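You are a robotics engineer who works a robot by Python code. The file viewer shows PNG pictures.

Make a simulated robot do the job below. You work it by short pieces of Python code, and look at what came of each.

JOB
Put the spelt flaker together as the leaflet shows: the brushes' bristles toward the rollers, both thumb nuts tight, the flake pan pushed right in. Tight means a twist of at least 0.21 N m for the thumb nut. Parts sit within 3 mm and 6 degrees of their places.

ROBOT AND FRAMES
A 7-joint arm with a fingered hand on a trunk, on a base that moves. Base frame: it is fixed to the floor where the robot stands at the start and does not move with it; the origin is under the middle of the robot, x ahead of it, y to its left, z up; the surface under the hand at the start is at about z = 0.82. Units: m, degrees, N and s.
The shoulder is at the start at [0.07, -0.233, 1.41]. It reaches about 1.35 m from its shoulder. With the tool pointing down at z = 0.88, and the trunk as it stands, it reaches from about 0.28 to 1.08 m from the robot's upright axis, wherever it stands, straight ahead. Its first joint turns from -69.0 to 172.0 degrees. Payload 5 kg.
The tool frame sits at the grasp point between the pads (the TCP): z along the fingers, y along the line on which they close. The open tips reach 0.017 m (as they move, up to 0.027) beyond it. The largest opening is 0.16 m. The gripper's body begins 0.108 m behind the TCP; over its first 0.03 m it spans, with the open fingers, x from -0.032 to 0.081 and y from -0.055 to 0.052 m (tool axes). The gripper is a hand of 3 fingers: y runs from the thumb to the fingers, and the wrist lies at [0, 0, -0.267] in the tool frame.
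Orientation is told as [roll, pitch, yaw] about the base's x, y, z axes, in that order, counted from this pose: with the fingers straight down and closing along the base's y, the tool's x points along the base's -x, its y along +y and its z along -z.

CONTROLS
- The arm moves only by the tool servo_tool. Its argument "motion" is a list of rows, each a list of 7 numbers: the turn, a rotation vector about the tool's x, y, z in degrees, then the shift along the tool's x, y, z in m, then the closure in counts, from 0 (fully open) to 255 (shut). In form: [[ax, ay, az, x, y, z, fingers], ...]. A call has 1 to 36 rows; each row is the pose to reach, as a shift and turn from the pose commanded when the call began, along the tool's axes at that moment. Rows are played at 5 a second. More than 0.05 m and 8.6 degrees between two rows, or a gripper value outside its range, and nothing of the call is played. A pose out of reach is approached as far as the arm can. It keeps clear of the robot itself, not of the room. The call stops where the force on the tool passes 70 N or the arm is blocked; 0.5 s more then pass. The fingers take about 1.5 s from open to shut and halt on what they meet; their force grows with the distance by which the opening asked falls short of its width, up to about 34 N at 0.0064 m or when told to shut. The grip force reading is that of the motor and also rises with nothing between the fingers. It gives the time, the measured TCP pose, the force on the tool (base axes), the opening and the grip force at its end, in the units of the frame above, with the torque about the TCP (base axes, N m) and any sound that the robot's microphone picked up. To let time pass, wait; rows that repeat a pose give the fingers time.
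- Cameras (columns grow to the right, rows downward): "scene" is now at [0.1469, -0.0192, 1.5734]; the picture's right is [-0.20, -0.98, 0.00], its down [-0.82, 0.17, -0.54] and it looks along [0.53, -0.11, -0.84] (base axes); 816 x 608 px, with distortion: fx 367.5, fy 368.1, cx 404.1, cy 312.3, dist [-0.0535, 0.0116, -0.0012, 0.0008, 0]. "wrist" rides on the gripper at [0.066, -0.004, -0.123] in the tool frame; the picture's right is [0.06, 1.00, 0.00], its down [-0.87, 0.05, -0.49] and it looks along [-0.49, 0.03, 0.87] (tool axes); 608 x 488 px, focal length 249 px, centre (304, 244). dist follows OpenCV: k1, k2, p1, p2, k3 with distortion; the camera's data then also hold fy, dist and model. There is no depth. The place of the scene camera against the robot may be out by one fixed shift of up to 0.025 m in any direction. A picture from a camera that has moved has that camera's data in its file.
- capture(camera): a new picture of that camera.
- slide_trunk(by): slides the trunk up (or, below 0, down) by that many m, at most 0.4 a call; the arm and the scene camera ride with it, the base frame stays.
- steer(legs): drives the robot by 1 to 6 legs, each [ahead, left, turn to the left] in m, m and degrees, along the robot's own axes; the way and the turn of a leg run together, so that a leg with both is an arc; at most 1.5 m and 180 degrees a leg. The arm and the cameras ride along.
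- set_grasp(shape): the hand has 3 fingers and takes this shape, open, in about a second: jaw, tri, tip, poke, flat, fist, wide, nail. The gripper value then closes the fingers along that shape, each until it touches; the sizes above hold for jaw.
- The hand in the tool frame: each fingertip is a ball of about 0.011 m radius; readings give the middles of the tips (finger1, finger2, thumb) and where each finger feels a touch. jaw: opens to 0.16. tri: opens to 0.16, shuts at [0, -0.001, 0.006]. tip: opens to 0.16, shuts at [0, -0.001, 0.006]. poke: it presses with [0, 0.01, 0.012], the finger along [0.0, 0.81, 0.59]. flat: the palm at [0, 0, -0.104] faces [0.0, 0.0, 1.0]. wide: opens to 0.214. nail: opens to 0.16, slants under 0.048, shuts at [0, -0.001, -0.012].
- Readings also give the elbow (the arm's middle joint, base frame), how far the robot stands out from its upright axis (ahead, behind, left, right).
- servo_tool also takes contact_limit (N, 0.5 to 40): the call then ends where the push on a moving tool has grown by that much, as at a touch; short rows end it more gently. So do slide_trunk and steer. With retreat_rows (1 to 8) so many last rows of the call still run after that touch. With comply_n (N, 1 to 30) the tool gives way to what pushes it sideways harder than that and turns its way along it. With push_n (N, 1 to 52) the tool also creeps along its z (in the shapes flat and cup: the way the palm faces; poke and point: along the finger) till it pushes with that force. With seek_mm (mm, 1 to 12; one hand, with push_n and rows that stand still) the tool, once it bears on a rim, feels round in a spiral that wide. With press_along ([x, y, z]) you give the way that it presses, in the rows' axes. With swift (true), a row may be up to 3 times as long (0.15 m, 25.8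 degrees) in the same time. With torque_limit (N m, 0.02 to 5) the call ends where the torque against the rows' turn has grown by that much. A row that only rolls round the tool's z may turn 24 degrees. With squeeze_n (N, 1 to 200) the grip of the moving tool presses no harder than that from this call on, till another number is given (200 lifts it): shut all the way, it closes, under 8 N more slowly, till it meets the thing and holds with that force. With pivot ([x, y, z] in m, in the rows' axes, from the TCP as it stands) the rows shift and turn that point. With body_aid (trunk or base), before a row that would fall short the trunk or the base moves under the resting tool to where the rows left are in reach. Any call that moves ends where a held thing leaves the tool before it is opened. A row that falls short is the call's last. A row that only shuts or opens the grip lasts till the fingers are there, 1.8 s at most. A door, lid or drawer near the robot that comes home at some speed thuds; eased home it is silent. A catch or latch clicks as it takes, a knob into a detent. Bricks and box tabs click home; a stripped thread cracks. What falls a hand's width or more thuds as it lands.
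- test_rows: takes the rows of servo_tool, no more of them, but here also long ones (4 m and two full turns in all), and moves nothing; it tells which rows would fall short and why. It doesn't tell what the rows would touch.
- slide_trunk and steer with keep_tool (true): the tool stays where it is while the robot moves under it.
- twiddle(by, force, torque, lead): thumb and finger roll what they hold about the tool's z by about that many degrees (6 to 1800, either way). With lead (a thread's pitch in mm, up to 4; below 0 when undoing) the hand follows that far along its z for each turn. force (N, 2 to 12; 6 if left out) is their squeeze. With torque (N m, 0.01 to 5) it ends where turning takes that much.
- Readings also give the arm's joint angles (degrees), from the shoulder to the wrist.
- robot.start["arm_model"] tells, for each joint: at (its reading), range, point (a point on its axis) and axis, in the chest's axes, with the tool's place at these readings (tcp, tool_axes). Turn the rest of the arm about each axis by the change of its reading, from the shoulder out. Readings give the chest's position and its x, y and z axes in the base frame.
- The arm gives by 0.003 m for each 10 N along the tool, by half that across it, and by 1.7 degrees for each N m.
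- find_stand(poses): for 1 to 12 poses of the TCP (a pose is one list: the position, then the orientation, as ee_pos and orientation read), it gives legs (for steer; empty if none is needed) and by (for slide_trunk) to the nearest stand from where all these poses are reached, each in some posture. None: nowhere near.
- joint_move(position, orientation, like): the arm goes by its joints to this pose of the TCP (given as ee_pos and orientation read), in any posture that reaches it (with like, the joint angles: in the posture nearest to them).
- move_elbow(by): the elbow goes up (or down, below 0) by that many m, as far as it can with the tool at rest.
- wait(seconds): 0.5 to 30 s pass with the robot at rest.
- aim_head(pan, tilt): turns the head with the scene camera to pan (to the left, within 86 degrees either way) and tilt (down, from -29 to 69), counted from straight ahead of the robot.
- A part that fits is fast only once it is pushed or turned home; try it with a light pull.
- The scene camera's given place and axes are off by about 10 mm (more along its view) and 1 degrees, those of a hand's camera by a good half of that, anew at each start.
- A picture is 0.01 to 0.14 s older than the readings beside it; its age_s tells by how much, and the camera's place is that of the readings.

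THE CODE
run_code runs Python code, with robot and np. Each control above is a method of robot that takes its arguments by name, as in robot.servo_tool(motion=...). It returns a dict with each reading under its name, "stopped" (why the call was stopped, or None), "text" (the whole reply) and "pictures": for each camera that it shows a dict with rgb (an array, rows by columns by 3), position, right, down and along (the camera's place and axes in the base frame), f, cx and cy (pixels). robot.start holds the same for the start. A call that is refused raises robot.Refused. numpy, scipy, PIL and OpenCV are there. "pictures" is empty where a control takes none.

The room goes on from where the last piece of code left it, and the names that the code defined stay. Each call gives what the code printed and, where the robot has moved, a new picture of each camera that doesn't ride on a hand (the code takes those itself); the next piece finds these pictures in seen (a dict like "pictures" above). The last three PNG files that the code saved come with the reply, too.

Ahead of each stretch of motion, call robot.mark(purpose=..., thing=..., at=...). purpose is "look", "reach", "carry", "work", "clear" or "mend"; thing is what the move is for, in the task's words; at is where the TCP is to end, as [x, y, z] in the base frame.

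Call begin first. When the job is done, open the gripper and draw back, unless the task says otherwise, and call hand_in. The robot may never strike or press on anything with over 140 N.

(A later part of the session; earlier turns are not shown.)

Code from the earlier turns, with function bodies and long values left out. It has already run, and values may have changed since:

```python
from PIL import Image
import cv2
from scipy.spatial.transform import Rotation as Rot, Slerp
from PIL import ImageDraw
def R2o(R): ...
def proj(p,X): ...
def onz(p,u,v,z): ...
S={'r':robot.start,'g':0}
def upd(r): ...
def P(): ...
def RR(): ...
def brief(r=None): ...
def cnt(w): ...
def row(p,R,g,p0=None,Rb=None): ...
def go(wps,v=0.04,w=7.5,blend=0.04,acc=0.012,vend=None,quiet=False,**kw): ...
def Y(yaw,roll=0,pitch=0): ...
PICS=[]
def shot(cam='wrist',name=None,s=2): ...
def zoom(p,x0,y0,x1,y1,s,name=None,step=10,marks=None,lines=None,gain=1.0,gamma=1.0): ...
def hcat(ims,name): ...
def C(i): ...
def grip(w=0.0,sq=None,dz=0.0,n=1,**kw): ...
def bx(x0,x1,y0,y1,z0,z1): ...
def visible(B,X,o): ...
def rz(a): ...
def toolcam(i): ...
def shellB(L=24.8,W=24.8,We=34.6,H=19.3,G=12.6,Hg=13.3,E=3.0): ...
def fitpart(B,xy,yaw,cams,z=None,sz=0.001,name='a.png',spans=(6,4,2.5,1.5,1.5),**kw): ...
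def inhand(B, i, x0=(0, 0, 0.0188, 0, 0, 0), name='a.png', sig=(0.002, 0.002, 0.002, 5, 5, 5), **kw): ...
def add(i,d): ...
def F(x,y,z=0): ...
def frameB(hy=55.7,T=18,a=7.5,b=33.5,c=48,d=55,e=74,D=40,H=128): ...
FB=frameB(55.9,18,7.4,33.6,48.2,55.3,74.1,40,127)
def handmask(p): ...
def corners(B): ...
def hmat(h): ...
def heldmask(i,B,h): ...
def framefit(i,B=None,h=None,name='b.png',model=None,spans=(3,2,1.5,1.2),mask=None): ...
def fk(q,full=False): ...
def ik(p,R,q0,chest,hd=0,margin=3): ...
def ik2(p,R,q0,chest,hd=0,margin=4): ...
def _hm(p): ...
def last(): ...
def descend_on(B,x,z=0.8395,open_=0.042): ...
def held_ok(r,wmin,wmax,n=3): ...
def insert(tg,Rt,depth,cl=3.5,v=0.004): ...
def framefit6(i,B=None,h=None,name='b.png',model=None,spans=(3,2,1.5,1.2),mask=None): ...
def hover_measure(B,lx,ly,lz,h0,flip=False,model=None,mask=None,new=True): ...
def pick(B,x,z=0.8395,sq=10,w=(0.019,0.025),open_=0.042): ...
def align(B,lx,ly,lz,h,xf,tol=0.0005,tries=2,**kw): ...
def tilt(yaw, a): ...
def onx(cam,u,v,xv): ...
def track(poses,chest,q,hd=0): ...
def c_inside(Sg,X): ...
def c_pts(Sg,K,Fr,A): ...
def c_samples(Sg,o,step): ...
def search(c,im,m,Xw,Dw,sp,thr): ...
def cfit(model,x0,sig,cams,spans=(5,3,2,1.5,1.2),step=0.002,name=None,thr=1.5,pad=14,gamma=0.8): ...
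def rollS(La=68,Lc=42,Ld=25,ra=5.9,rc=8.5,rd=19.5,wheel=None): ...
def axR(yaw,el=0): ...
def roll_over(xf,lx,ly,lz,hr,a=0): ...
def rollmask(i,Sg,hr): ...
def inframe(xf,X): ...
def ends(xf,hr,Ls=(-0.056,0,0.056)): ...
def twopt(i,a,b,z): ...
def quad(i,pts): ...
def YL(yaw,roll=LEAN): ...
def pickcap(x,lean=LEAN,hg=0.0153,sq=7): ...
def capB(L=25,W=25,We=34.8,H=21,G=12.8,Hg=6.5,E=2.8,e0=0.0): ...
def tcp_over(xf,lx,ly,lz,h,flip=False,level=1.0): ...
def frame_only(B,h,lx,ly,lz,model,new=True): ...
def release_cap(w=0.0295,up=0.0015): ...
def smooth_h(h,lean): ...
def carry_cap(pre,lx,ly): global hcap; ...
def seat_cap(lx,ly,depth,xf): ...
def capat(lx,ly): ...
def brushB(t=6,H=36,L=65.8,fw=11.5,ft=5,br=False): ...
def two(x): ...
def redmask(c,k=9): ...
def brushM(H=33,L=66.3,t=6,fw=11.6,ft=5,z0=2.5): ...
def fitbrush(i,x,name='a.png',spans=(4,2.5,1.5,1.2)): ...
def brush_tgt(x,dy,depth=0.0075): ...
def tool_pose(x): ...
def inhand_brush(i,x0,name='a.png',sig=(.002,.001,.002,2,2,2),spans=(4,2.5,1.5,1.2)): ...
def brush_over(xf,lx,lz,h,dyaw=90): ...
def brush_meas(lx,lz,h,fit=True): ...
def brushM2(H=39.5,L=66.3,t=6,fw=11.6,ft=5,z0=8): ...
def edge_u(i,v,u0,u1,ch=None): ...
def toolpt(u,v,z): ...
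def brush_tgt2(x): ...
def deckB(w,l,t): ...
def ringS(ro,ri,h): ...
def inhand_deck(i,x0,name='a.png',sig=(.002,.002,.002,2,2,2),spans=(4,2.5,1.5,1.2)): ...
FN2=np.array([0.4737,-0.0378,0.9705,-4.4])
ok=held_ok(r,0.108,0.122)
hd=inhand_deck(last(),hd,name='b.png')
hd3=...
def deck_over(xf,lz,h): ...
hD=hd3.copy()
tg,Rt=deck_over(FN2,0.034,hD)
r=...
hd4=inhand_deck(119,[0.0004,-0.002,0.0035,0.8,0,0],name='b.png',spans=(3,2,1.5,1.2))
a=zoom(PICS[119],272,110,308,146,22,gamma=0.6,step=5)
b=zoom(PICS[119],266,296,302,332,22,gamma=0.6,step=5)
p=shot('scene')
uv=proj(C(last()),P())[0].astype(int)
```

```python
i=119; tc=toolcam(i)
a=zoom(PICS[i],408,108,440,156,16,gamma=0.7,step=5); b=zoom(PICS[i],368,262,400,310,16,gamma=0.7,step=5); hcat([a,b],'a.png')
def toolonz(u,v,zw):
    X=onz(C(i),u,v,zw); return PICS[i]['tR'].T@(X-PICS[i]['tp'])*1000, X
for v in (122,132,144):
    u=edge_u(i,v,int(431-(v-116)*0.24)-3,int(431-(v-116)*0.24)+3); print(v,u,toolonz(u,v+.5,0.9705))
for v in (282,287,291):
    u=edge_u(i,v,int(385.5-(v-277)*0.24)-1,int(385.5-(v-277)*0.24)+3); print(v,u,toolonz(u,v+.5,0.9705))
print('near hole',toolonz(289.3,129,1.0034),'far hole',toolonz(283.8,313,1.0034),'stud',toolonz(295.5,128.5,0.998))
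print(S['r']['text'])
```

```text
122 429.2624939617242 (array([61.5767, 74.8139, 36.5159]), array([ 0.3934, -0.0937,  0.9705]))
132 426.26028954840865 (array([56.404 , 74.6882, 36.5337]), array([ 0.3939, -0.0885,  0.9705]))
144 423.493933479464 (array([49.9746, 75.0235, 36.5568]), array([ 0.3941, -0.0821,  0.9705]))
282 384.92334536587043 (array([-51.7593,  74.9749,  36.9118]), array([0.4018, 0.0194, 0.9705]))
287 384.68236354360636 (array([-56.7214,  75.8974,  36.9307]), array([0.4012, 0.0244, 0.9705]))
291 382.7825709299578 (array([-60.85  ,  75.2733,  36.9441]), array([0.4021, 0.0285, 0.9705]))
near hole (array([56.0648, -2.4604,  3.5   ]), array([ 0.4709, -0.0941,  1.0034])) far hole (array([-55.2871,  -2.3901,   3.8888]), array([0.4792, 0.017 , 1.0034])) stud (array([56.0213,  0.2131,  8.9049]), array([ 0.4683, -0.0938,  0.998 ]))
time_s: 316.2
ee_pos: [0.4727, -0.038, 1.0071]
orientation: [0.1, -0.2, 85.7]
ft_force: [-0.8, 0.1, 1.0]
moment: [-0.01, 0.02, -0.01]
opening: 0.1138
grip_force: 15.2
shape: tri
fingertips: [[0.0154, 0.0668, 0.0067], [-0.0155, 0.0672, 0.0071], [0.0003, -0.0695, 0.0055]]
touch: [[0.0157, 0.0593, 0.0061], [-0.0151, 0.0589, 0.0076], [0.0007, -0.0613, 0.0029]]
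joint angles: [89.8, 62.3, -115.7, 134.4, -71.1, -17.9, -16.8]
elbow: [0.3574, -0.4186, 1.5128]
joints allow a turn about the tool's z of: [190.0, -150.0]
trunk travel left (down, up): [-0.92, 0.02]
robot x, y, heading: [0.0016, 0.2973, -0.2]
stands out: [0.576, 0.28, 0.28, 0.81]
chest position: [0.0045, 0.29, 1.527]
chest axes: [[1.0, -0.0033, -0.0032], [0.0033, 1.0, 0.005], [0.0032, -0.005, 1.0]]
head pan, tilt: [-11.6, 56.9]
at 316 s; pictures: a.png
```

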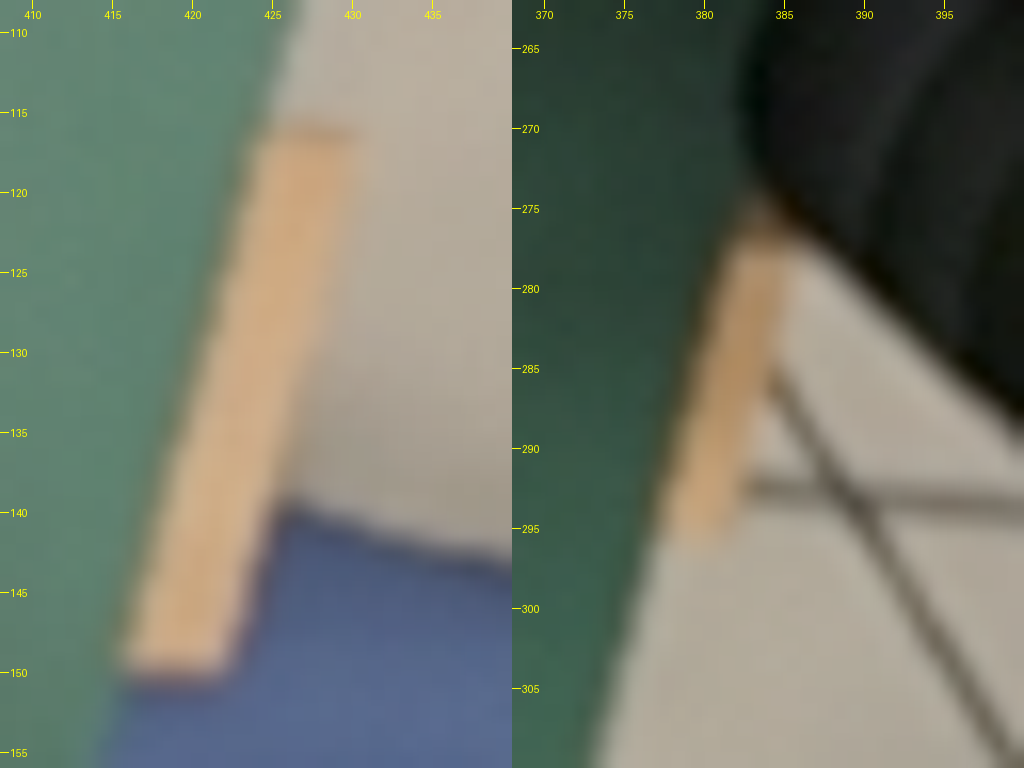

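```python
r=go([(P()+RR()@np.array([0,0.00265,0]),RR(),None)],v=0.0012,acc=0.001)
shot('wrist'); hd5=inhand_deck(last(),hd4,name='b.png',spans=(3,2,1.5,1.2))
a=zoom(PICS[-1],272,110,308,146,22,gamma=0.6,step=5); b=zoom(PICS[-1],266,296,302,332,22,gamma=0.6,step=5); hcat([a,b],'a.png')
```

```text
{'time_s': 317.1, 'ee_pos': [0.4704, -0.0369, 1.0056], 'orientation': [0.1, -0.2, 85.7], 'ft_force': [0.3, 0.1, -3.6], 'moment': [-0.01, 0.0, -0.01], 'opening': 0.1138, 'grip_force': 15.5, 'stopped': None}
    fingertips: [[0.0154, 0.0668, 0.0067], [-0.0155, 0.0672, 0.0071], [0.0003, -0.0695, 0.0055]]
    touch: [[0.0145, 0.0582, 0.007], [-0.0147, 0.0582, 0.0077], [-0.0008, -0.0626, 0.0041]]
    joint angles: [89.6, 62.3, -115.8, 134.6, -71.1, -18.2, -16.6]
    joints allow a turn about the tool's z of: [190.0, -150.0]
pic 121
fit [ 0.0001 -0.0025  0.004   0.7456  0.028  -0.1031] n [(187, 196)] med 0.13
at 317 s; pictures: scene, b.png, a.png
```

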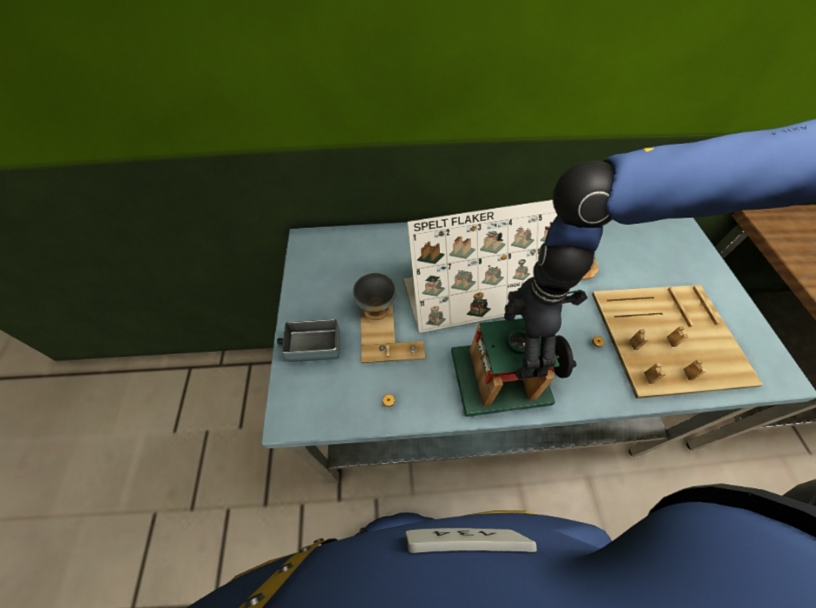

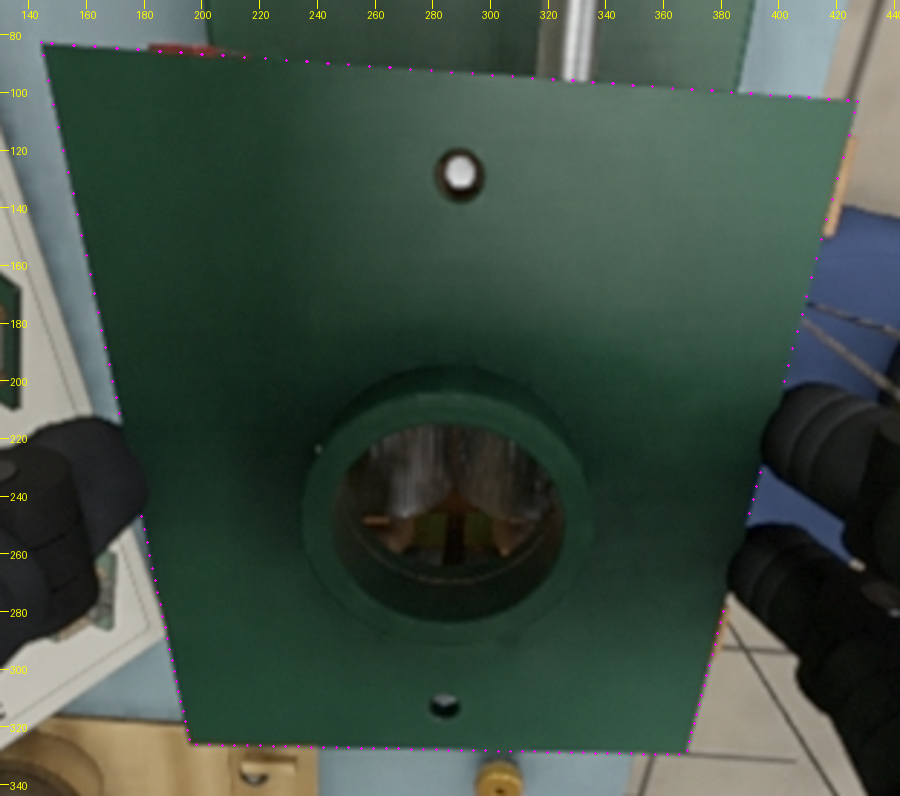

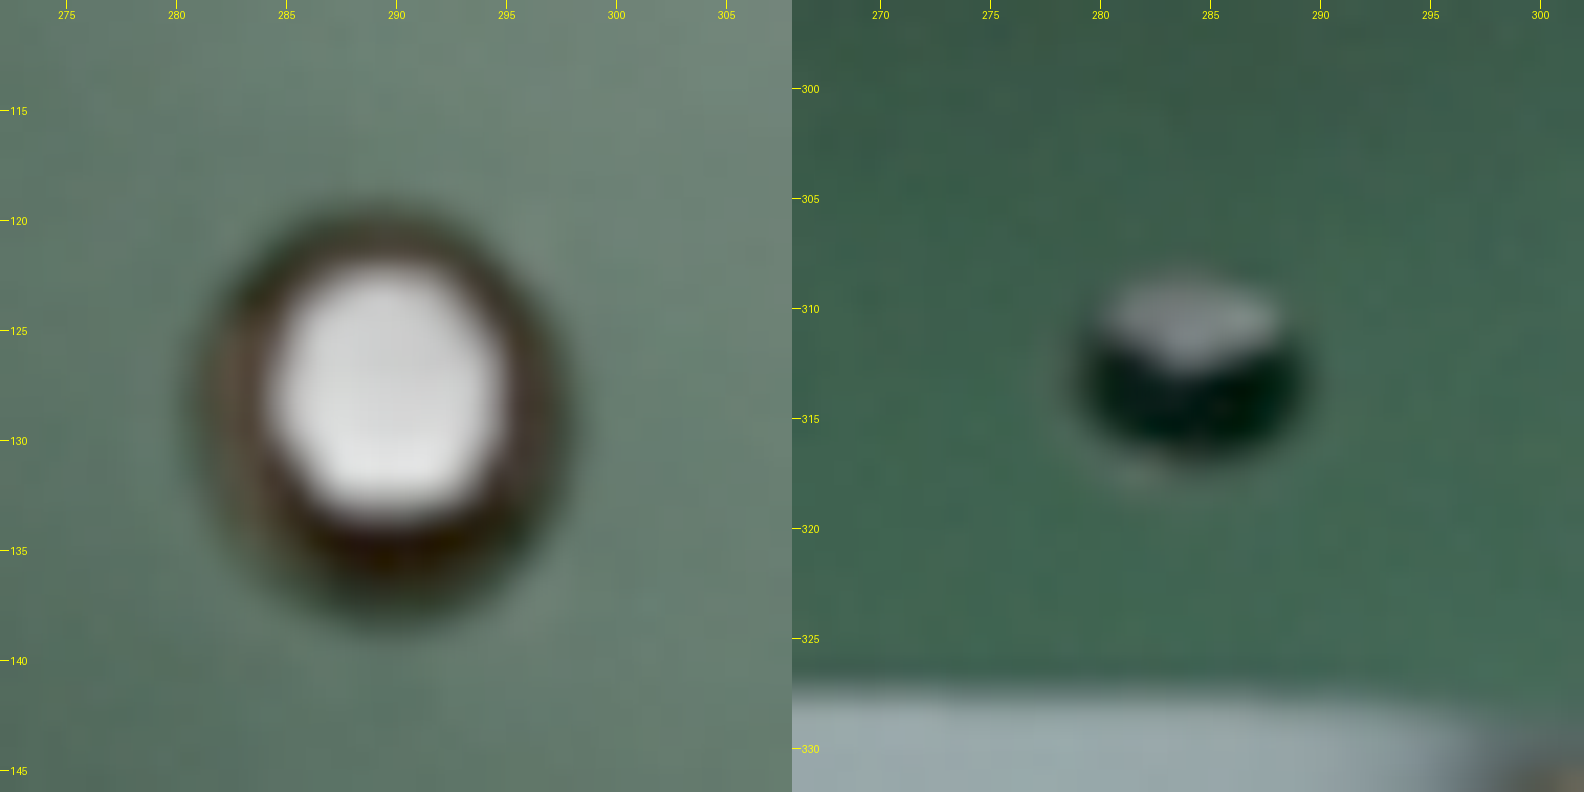

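```python
r=go([(P()+[0,0,-0.030],RR(),None)],v=0.003,acc=0.001,vend=0.001,contact_limit=4.0)
shot('wrist','w.png'); hd6=inhand_deck(last(),hd5,name='b.png',spans=(3,2,1.5,1.2)); print((P()+RR()@hd6[:3]))
```

```text
{'time_s': 319.9, 'ee_pos': [0.473, -0.0372, 0.981], 'orientation': [0.4, -0.1, 85.7], 'ft_force': [-0.4, 0.0, -1.0], 'moment': [0.0, 0.12, 0.0], 'opening': 0.1133, 'grip_force': 15.3, 'stopped': "stopped in row 11: the force on the tool changed by as much as was asked; the commanded pose now lies on the row's line, as far along as the tool got"}
    fingertips: [[0.0147, 0.067, 0.0069], [-0.0149, 0.0654, 0.007], [0.0003, -0.0695, 0.0055]]
    touch: [[0.0152, 0.0581, 0.0071], [-0.0155, 0.0575, 0.007], [-0.0007, -0.0617, 0.0042]]
    joint angles: [87.8, 61.7, -117.1, 132.9, -68.8, -20.0, -18.2]
    joints allow a turn about the tool's z of: [190.0, -150.0]
    stopped in row 11: the force on the tool changed by as much as was asked; the commanded pose now lies on the row's line, as far along as the tool got
pic 122
fit [ 0.0001 -0.0024  0.0039  0.7025  0.1258 -0.1015] n [(183, 197)] med 0.16
[ 0.4754 -0.0375  0.9771]
at 320 s; pictures: scene, w.png, b.png
```

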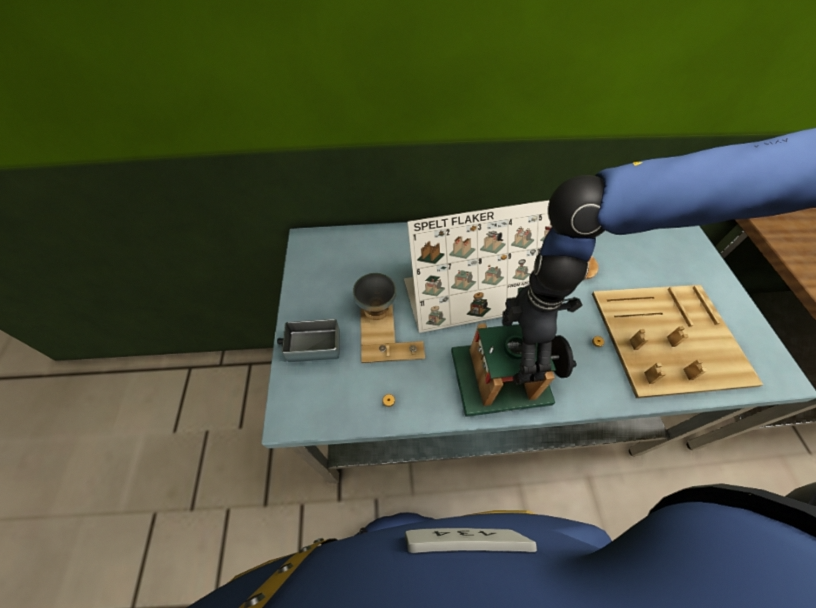

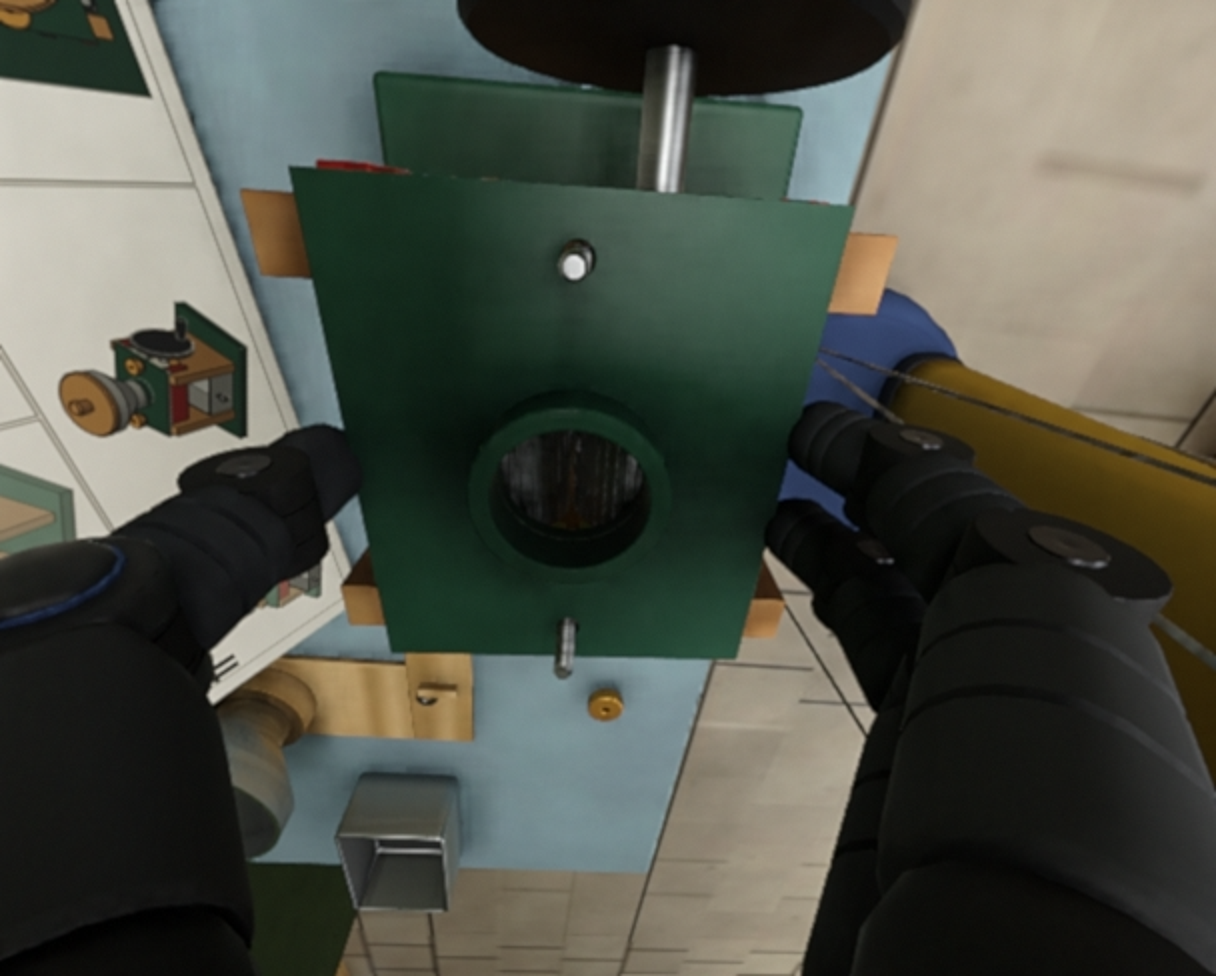

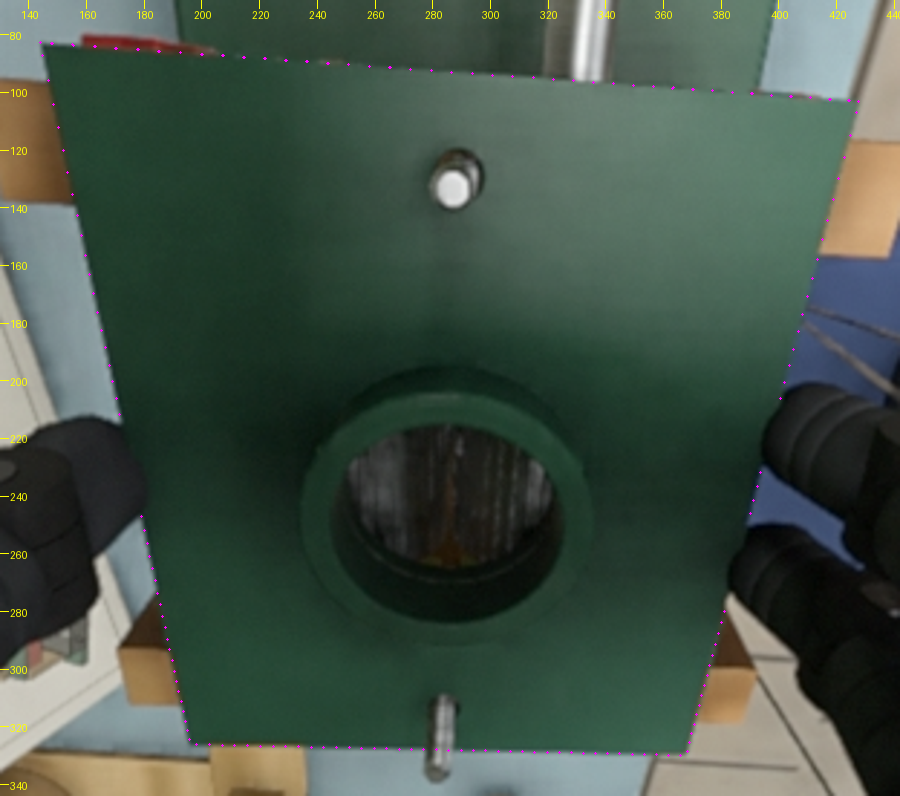

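```python
robot.mark(purpose="clear",thing="deck plate",at=[0.473,-0.037,1.04])
pp=P(); g=cnt(0.134)
r=upd(robot.servo_tool(motion=[row(pp+[0,0,-0.001],RR(),cnt(0.122)),row(pp+[0,0,-0.001],RR(),g),row(pp,RR(),g)])); S['g']=g; brief()
shot('wrist','w.png'); hd7=inhand_deck(last(),hd6,name='b.png',spans=(4,3,2,1.5,1.2)); o=P()+RR()@hd7[:3]; print(o, R2o(RR()@Rot.from_rotvec(hd7[3:],degrees=True).as_matrix()))
FD=np.concatenate([FB,[bx(-59.3,59.3,-69.6,69.6,0,4.5)]])
mk=np.zeros((488,608),bool); uv=proj(toolcam(last()),np.array([[sx*0.072,sy*0.061,0] for sx,sy in [(1,1),(1,-1),(-1,-1),(-1,1)]])+hd7[:3]); cv2.fillConvexPoly(mk.view(np.uint8),uv.astype(np.int32),1)
xf=framefit6(last(),model=FB,mask=mk,name='a.png'); print(inframe(xf,o))
```

```text
{'time_s': 321.8, 'ee_pos': [0.4709, -0.038, 0.9799], 'orientation': [0.2, 0.0, 85.7], 'ft_force': [0.3, 0.1, 0.4], 'moment': [-0.02, -0.02, 0.03], 'opening': 0.1337, 'grip_force': 0.2, 'stopped': None}
    fingertips: [[0.0151, 0.0772, 0.0068], [-0.015, 0.0769, 0.0073], [-0.0002, -0.0806, 0.0047]]
    joint angles: [87.7, 61.7, -117.1, 132.9, -68.7, -20.3, -18.2]
    joints allow a turn about the tool's z of: [190.0, -150.0]
pic 123
fit [ 0.0002 -0.0019  0.0036  0.0854  0.1116 -0.1808] n [(203, 214)] med 0.12
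[ 0.4728 -0.0384  0.9763] [ 0.1148  0.1111 85.8811]
fit [ 0.473  -0.0385  0.9704 -4.3389 -0.1383  0.0253] n [(72, 74)] med 0.25
[-0.2045  0.1348  5.9388]
at 322 s; pictures: scene, w.png, b.png, a.png
```

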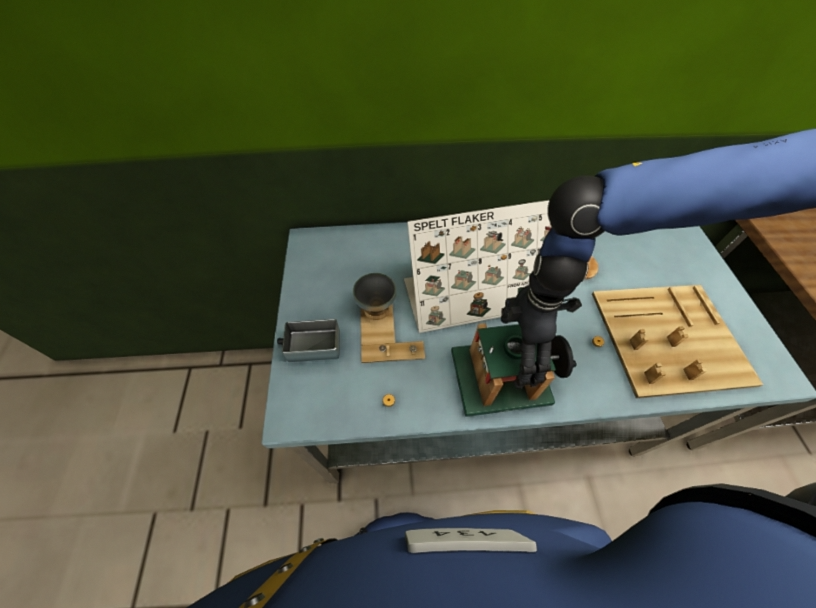

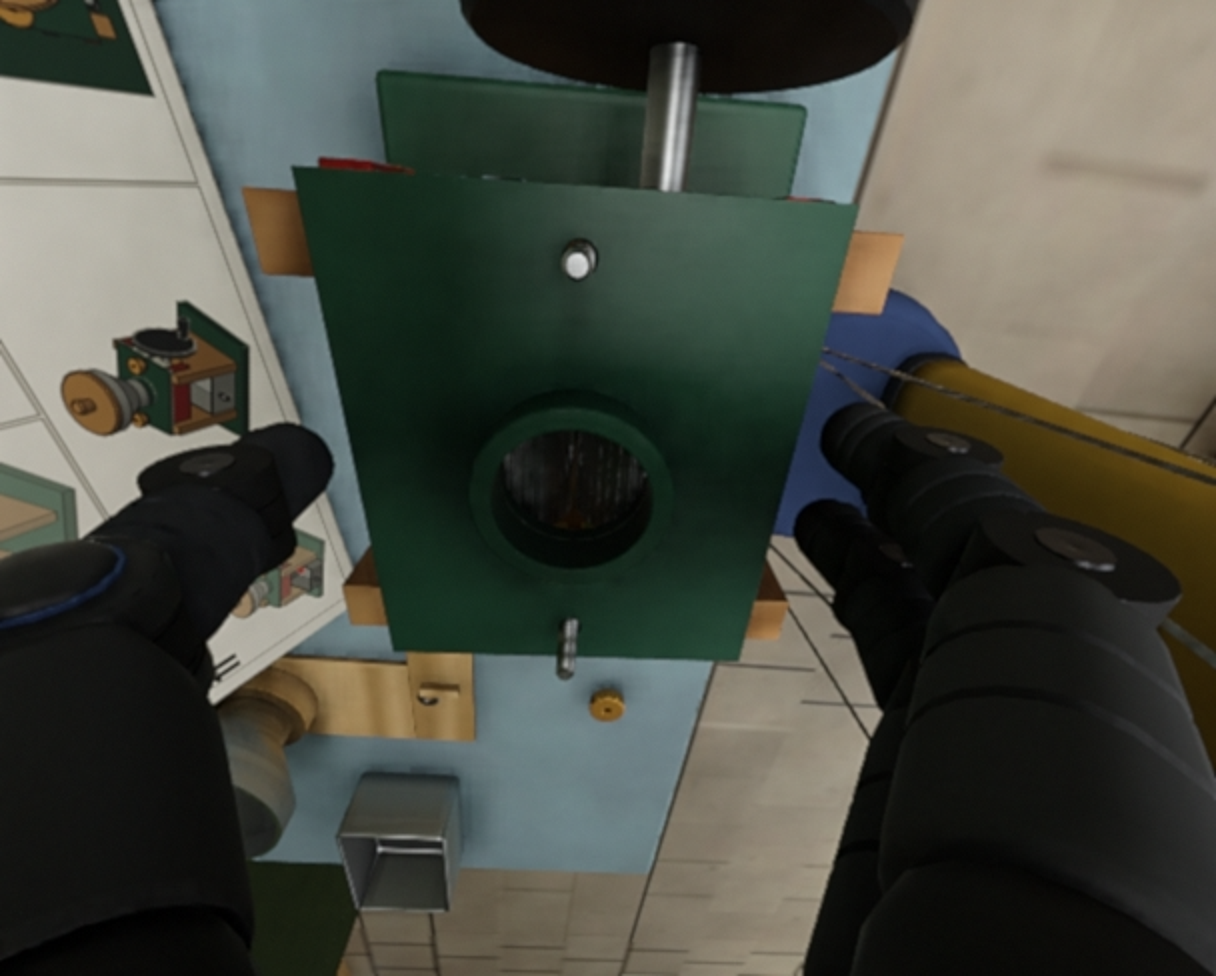

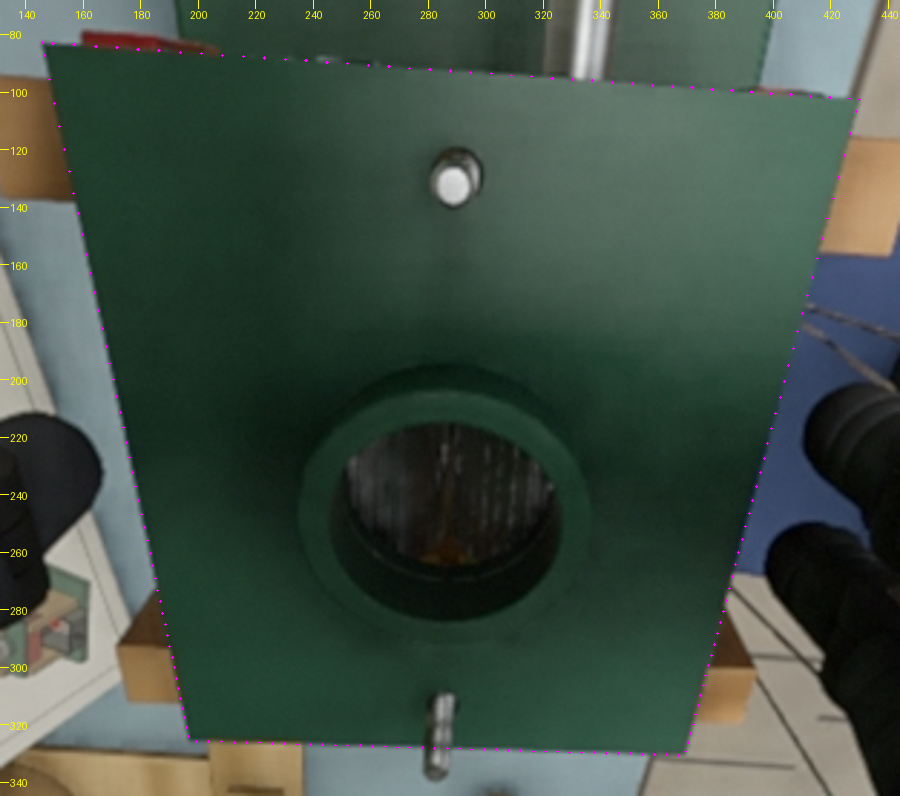

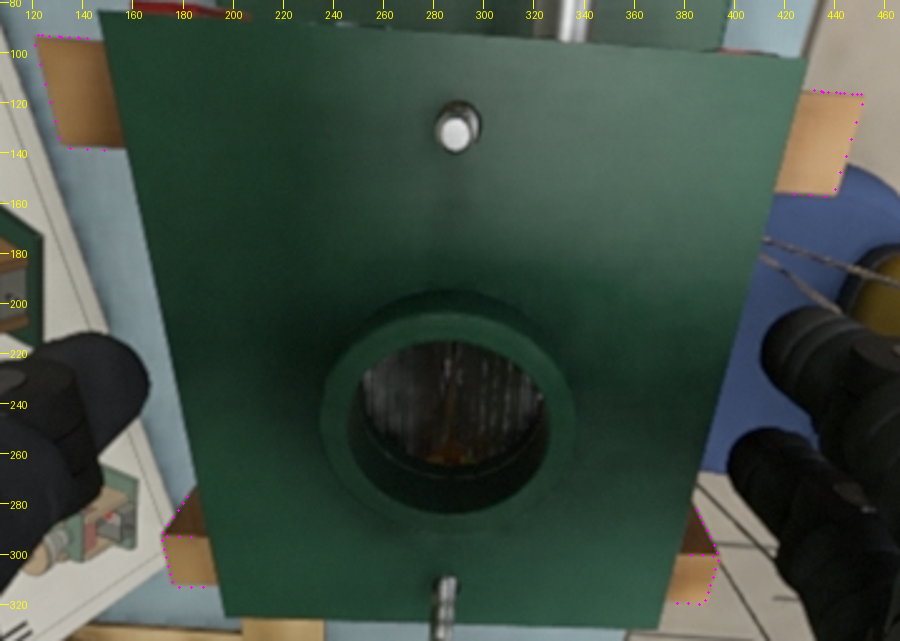

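```python
w1=np.array([0.5886,0.162,0.837]); w2=np.array([0.6095,0.238,0.828])
def views(X,lim=12):
    out=[]
    for i,p in enumerate(PICS):
        if p['cam']!='wrist': continue
        c=C(i); d=(X-c['position'])@c['along']
        if d<0.03: continue
        u,v=proj(c,X)[0]
        if 10<u<598 and 10<v<478 and not _hm(c)[int(v),int(u)]: out.append((round(float(np.linalg.norm(X-c['position'])),3),i,int(u),int(v)))
    return sorted(out)[:lim]
def montage(X,ids,half,name,px=380,gamma=0.8,cols=4):
    ims=[]
    for i in ids:
        c=C(i); u,v=proj(c,X)[0]; d=(X-c['position'])@c['along']; r_=max(8,int(half*c['f']/d))
        im=zoom(PICS[i],int(u)-r_,int(v)-r_,int(u)+r_,int(v)+r_,px/(2*r_),gamma=gamma,step=10); ImageDraw.Draw(im).text((px-30,px-14),str(i),fill=(255,0,0)); ims.append(im)
    o=Image.new('RGB',(px*cols,px*((len(ims)+cols-1)//cols)))
    for k,im in enumerate(ims): o.paste(im,(px*(k%cols),px*(k//cols)))
    o.save(name)
print(views(w1,30)); print(views(w2,30))
montage(w1,[v[1] for v in views(w1,12)],0.03,'a.png'); montage(w2,[v[1] for v in views(w2,12)],0.03,'b.png')
```

```text
[(0.306, 5, 208, 431), (0.307, 6, 208, 429), (0.313, 4, 212, 416), (0.33, 3, 237, 357), (0.368, 40, 228, 332), (0.369, 41, 226, 333), (0.376, 39, 231, 326), (0.383, 108, 244, 322), (0.386, 109, 245, 320), (0.392, 38, 232, 317), (0.392, 122, 217, 317), (0.392, 123, 216, 318), (0.398, 49, 289, 328), (0.398, 107, 246, 309), (0.399, 67, 64, 20), (0.399, 73, 502, 258), (0.401, 74, 502, 258), (0.402, 22, 500, 250), (0.405, 23, 494, 239), (0.405, 48, 295, 319), (0.405, 106, 247, 306), (0.406, 21, 493, 249), (0.406, 72, 498, 252), (0.407, 105, 247, 304), (0.408, 58, 510, 284), (0.408, 59, 512, 282), (0.409, 2, 211, 247), (0.409, 71, 496, 253), (0.409, 121, 221, 304), (0.411, 119, 223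, 304)]
[(0.258, 13, 45, 188), (0.26, 5, 276, 393), (0.26, 6, 276, 392), (0.268, 4, 277, 381), (0.292, 3, 291, 323), (0.366, 67, 149, 19), (0.393, 2, 262, 239), (0.436, 40, 224, 362), (0.437, 41, 222, 364), (0.444, 39, 226, 356), (0.448, 108, 238, 353), (0.451, 109, 239, 351), (0.458, 38, 228, 347), (0.458, 122, 214, 347), (0.459, 123, 213, 348), (0.462, 107, 240, 340), (0.463, 73, 549, 268), (0.465, 49, 285, 356), (0.466, 22, 546, 259), (0.466, 74, 548, 268), (0.468, 106, 241, 337), (0.469, 23, 537, 247), (0.47, 21, 537, 258), (0.47, 58, 562, 292), (0.47, 72, 543, 263), (0.471, 48, 290, 347), (0.471, 59, 564, 291), (0.471, 105, 241, 335), (0.473, 71, 541, 263), (0.474, 99, 179, 347)]
at 322 s; pictures: a.png, b.png
```

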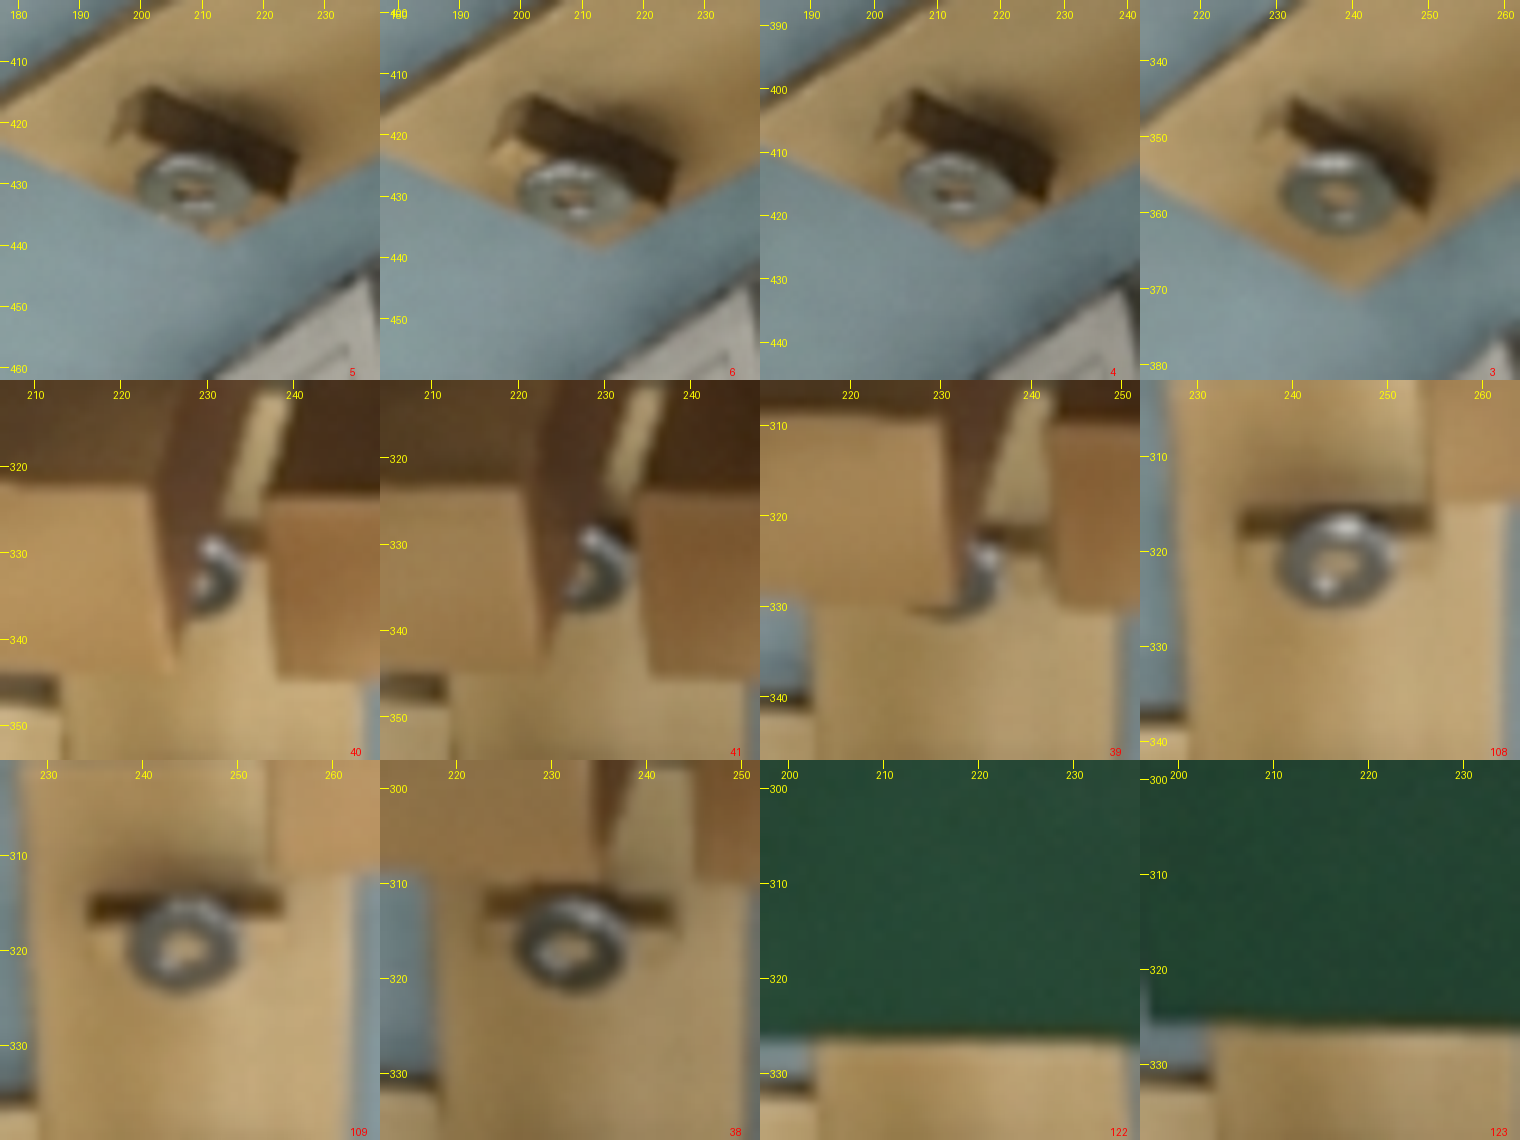

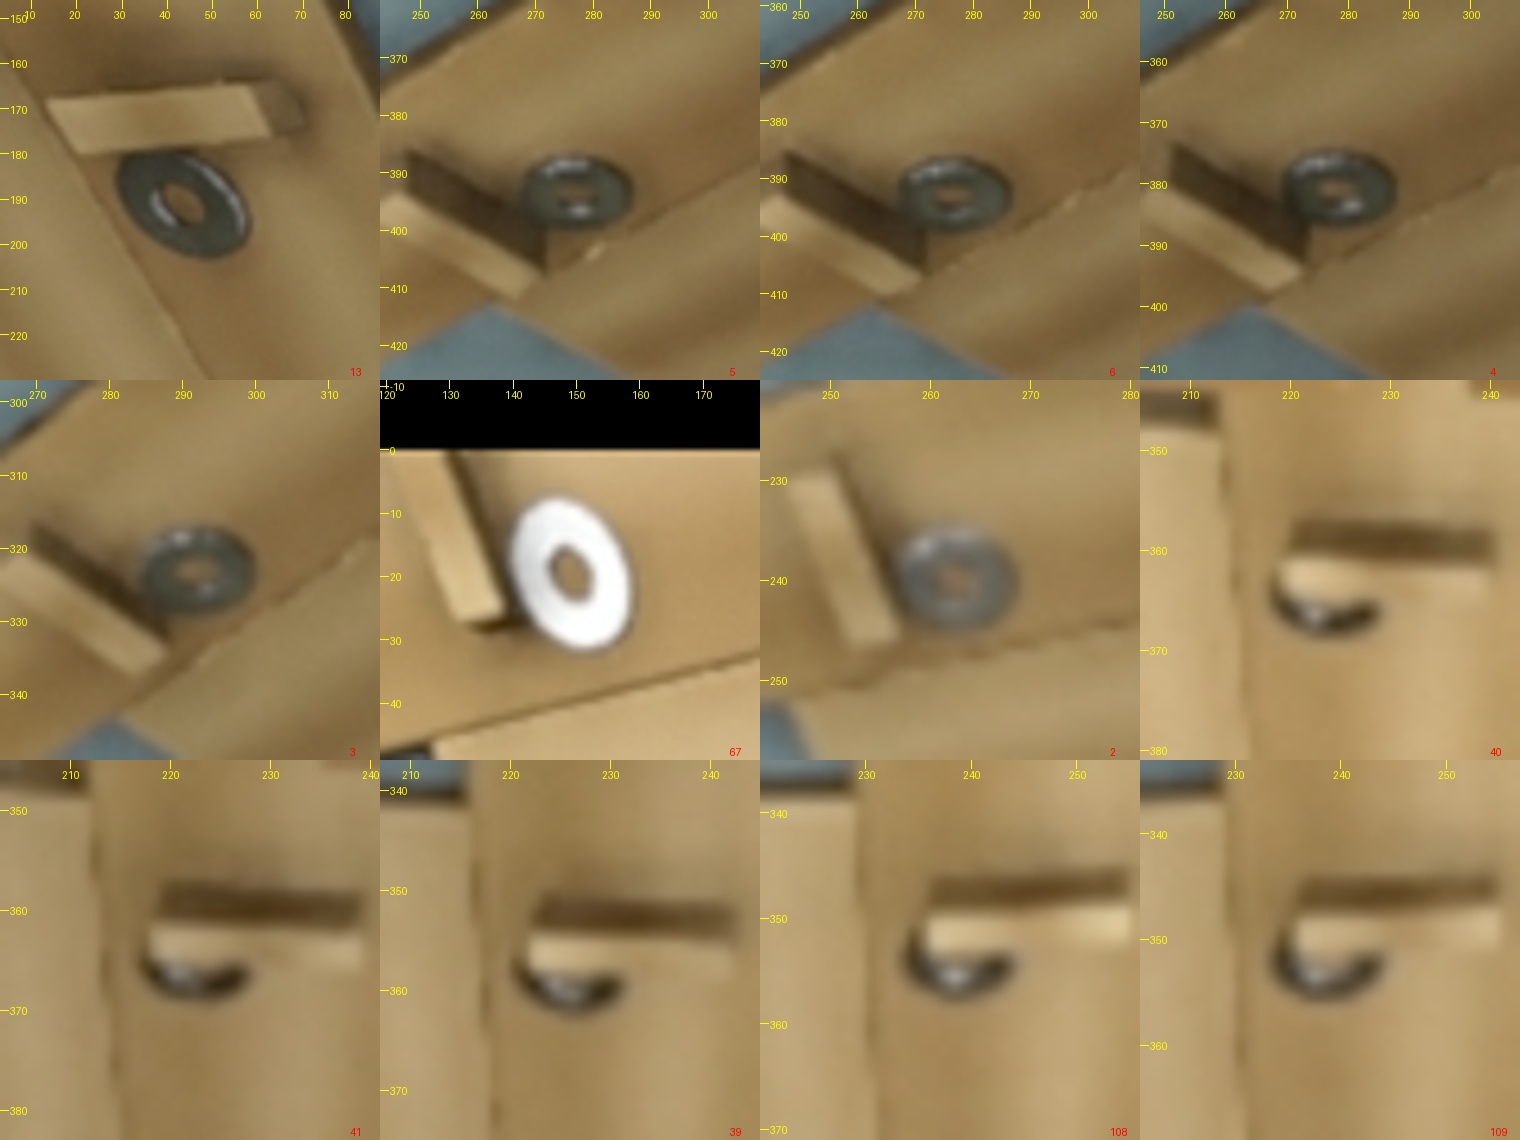

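```python
p=P(); Rg=Y(-7)
robot.mark(purpose="reach",thing="washer",at=[0.5886,0.162,0.845])
wps=[([p[0],p[1],1.04],RR(),None),([0.52,0.09,1.04],Y(35),cnt(0.15)),([0.575,0.175,0.975],Rg,cnt(0.16))]
t=robot.test_rows(motion=[row(w[0],w[1],100) for w in wps]+[row([0.5886,0.162,0.83],Rg,100)]); print(t['text'])
go(wps,v=0.035,acc=0.008,blend=0.04)
r=upd(robot.set_grasp(shape='nail')); S['g']=0; brief(r)
go([([0.5886,0.162,0.885],Rg,cnt(0.034))],v=0.018,acc=0.006,vend=0.005)
shot('wrist','w.png')
```

```text
every row is in reach
fingertips at the last pose, as now bent (base frame): [[0.584, 0.241, 0.823], [0.614, 0.237, 0.823], [0.579, 0.083, 0.826]]
{'time_s': 325.9, 'ee_pos': [0.5754, 0.1751, 0.9772], 'orientation': [-0.2, -0.1, -7.1], 'ft_force': [-0.8, -0.2, 0.0], 'moment': [0.02, 0.04, 0.03], 'opening': 0.1586, 'grip_force': 0.2, 'stopped': None}
    fingertips: [[0.0159, 0.0917, 0.0058], [-0.015, 0.0915, 0.006], [0.0004, -0.0923, 0.0053]]
    joint angles: [87.1, 33.4, -112.6, 120.5, -70.4, -14.4, 92.0]
    joints allow a turn about the tool's z of: [80.0, -270.0]
{'time_s': 326.8, 'ee_pos': [0.5754, 0.1752, 0.9772], 'orientation': [-0.2, 0.0, -7.1], 'ft_force': [0.6, 0.1, 1.3], 'moment': [-0.02, 0.01, 0.01], 'opening': 0.1586, 'grip_force': 0.1, 'stopped': None}
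    fingertips: [[0.0159, 0.0917, 0.0058], [-0.015, 0.0915, 0.006], [0.0004, -0.0923, 0.0053]]
    joint angles: [87.1, 33.4, -112.6, 120.4, -70.4, -14.4, 91.9]
{'time_s': 328.9, 'ee_pos': [0.5886, 0.1634, 0.8831], 'orientation': [-0.2, 0.0, -7.1], 'ft_force': [-0.4, 0.4, -0.3], 'moment': [-0.02, 0.0, 0.01], 'opening': 0.0709, 'grip_force': 0.0, 'stopped': None}
    fingertips: [[0.0149, 0.0354, -0.0076], [-0.0146, 0.0392, -0.0033], [-0.0001, -0.0539, 0.0044]]
    joint angles: [80.6, 33.1, -115.5, 112.6, -64.4, -19.0, 83.8]
    joints allow a turn about the tool's z of: [90.0, -260.0]
pic 124
at 329 s; pictures: scene, w.png
```

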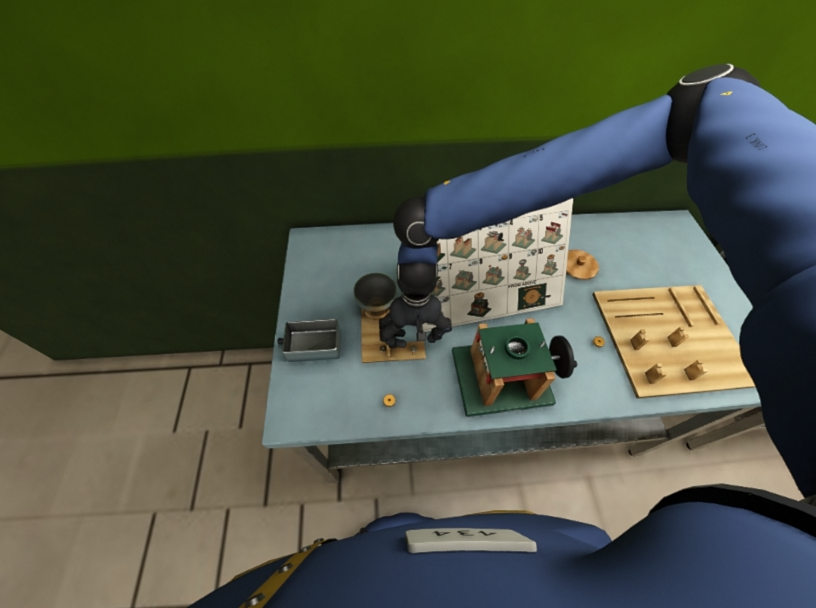

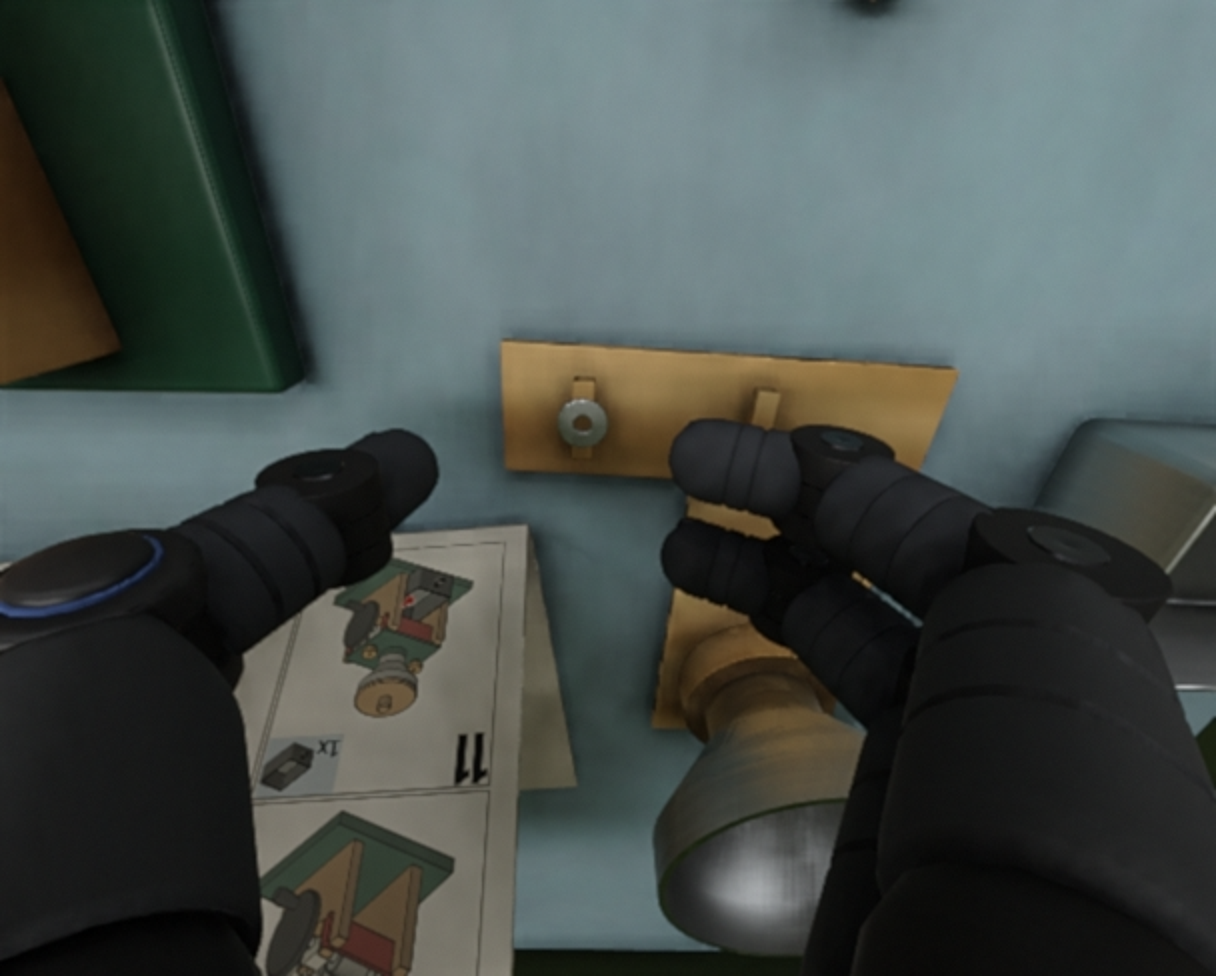

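```python
r=upd(robot.wait(seconds=0.5)); brief(r)
shot('wrist','w.png')
c=C(last())
zoom(PICS[-1],245,165,400,260,9,'a.png',gamma=0.8)
```

```text
{'time_s': 330.5, 'ee_pos': [0.5878, 0.1624, 0.8834], 'orientation': [0.0, 0.1, -7.0], 'ft_force': [-0.6, 0.5, -0.4], 'moment': [0.01, 0.0, 0.01], 'opening': 0.0333, 'grip_force': 0.0, 'stopped': None}
    mean force: [0.35, -0.02, -0.04]
    fingertips: [[0.015, 0.0283, -0.011], [-0.0149, 0.0282, -0.0125], [-0.0003, -0.029, -0.0128]]
    joint angles: [80.6, 33.2, -115.5, 112.5, -64.4, -18.9, 83.7]
pic 125
at 330 s; pictures: scene, w.png, a.png
```

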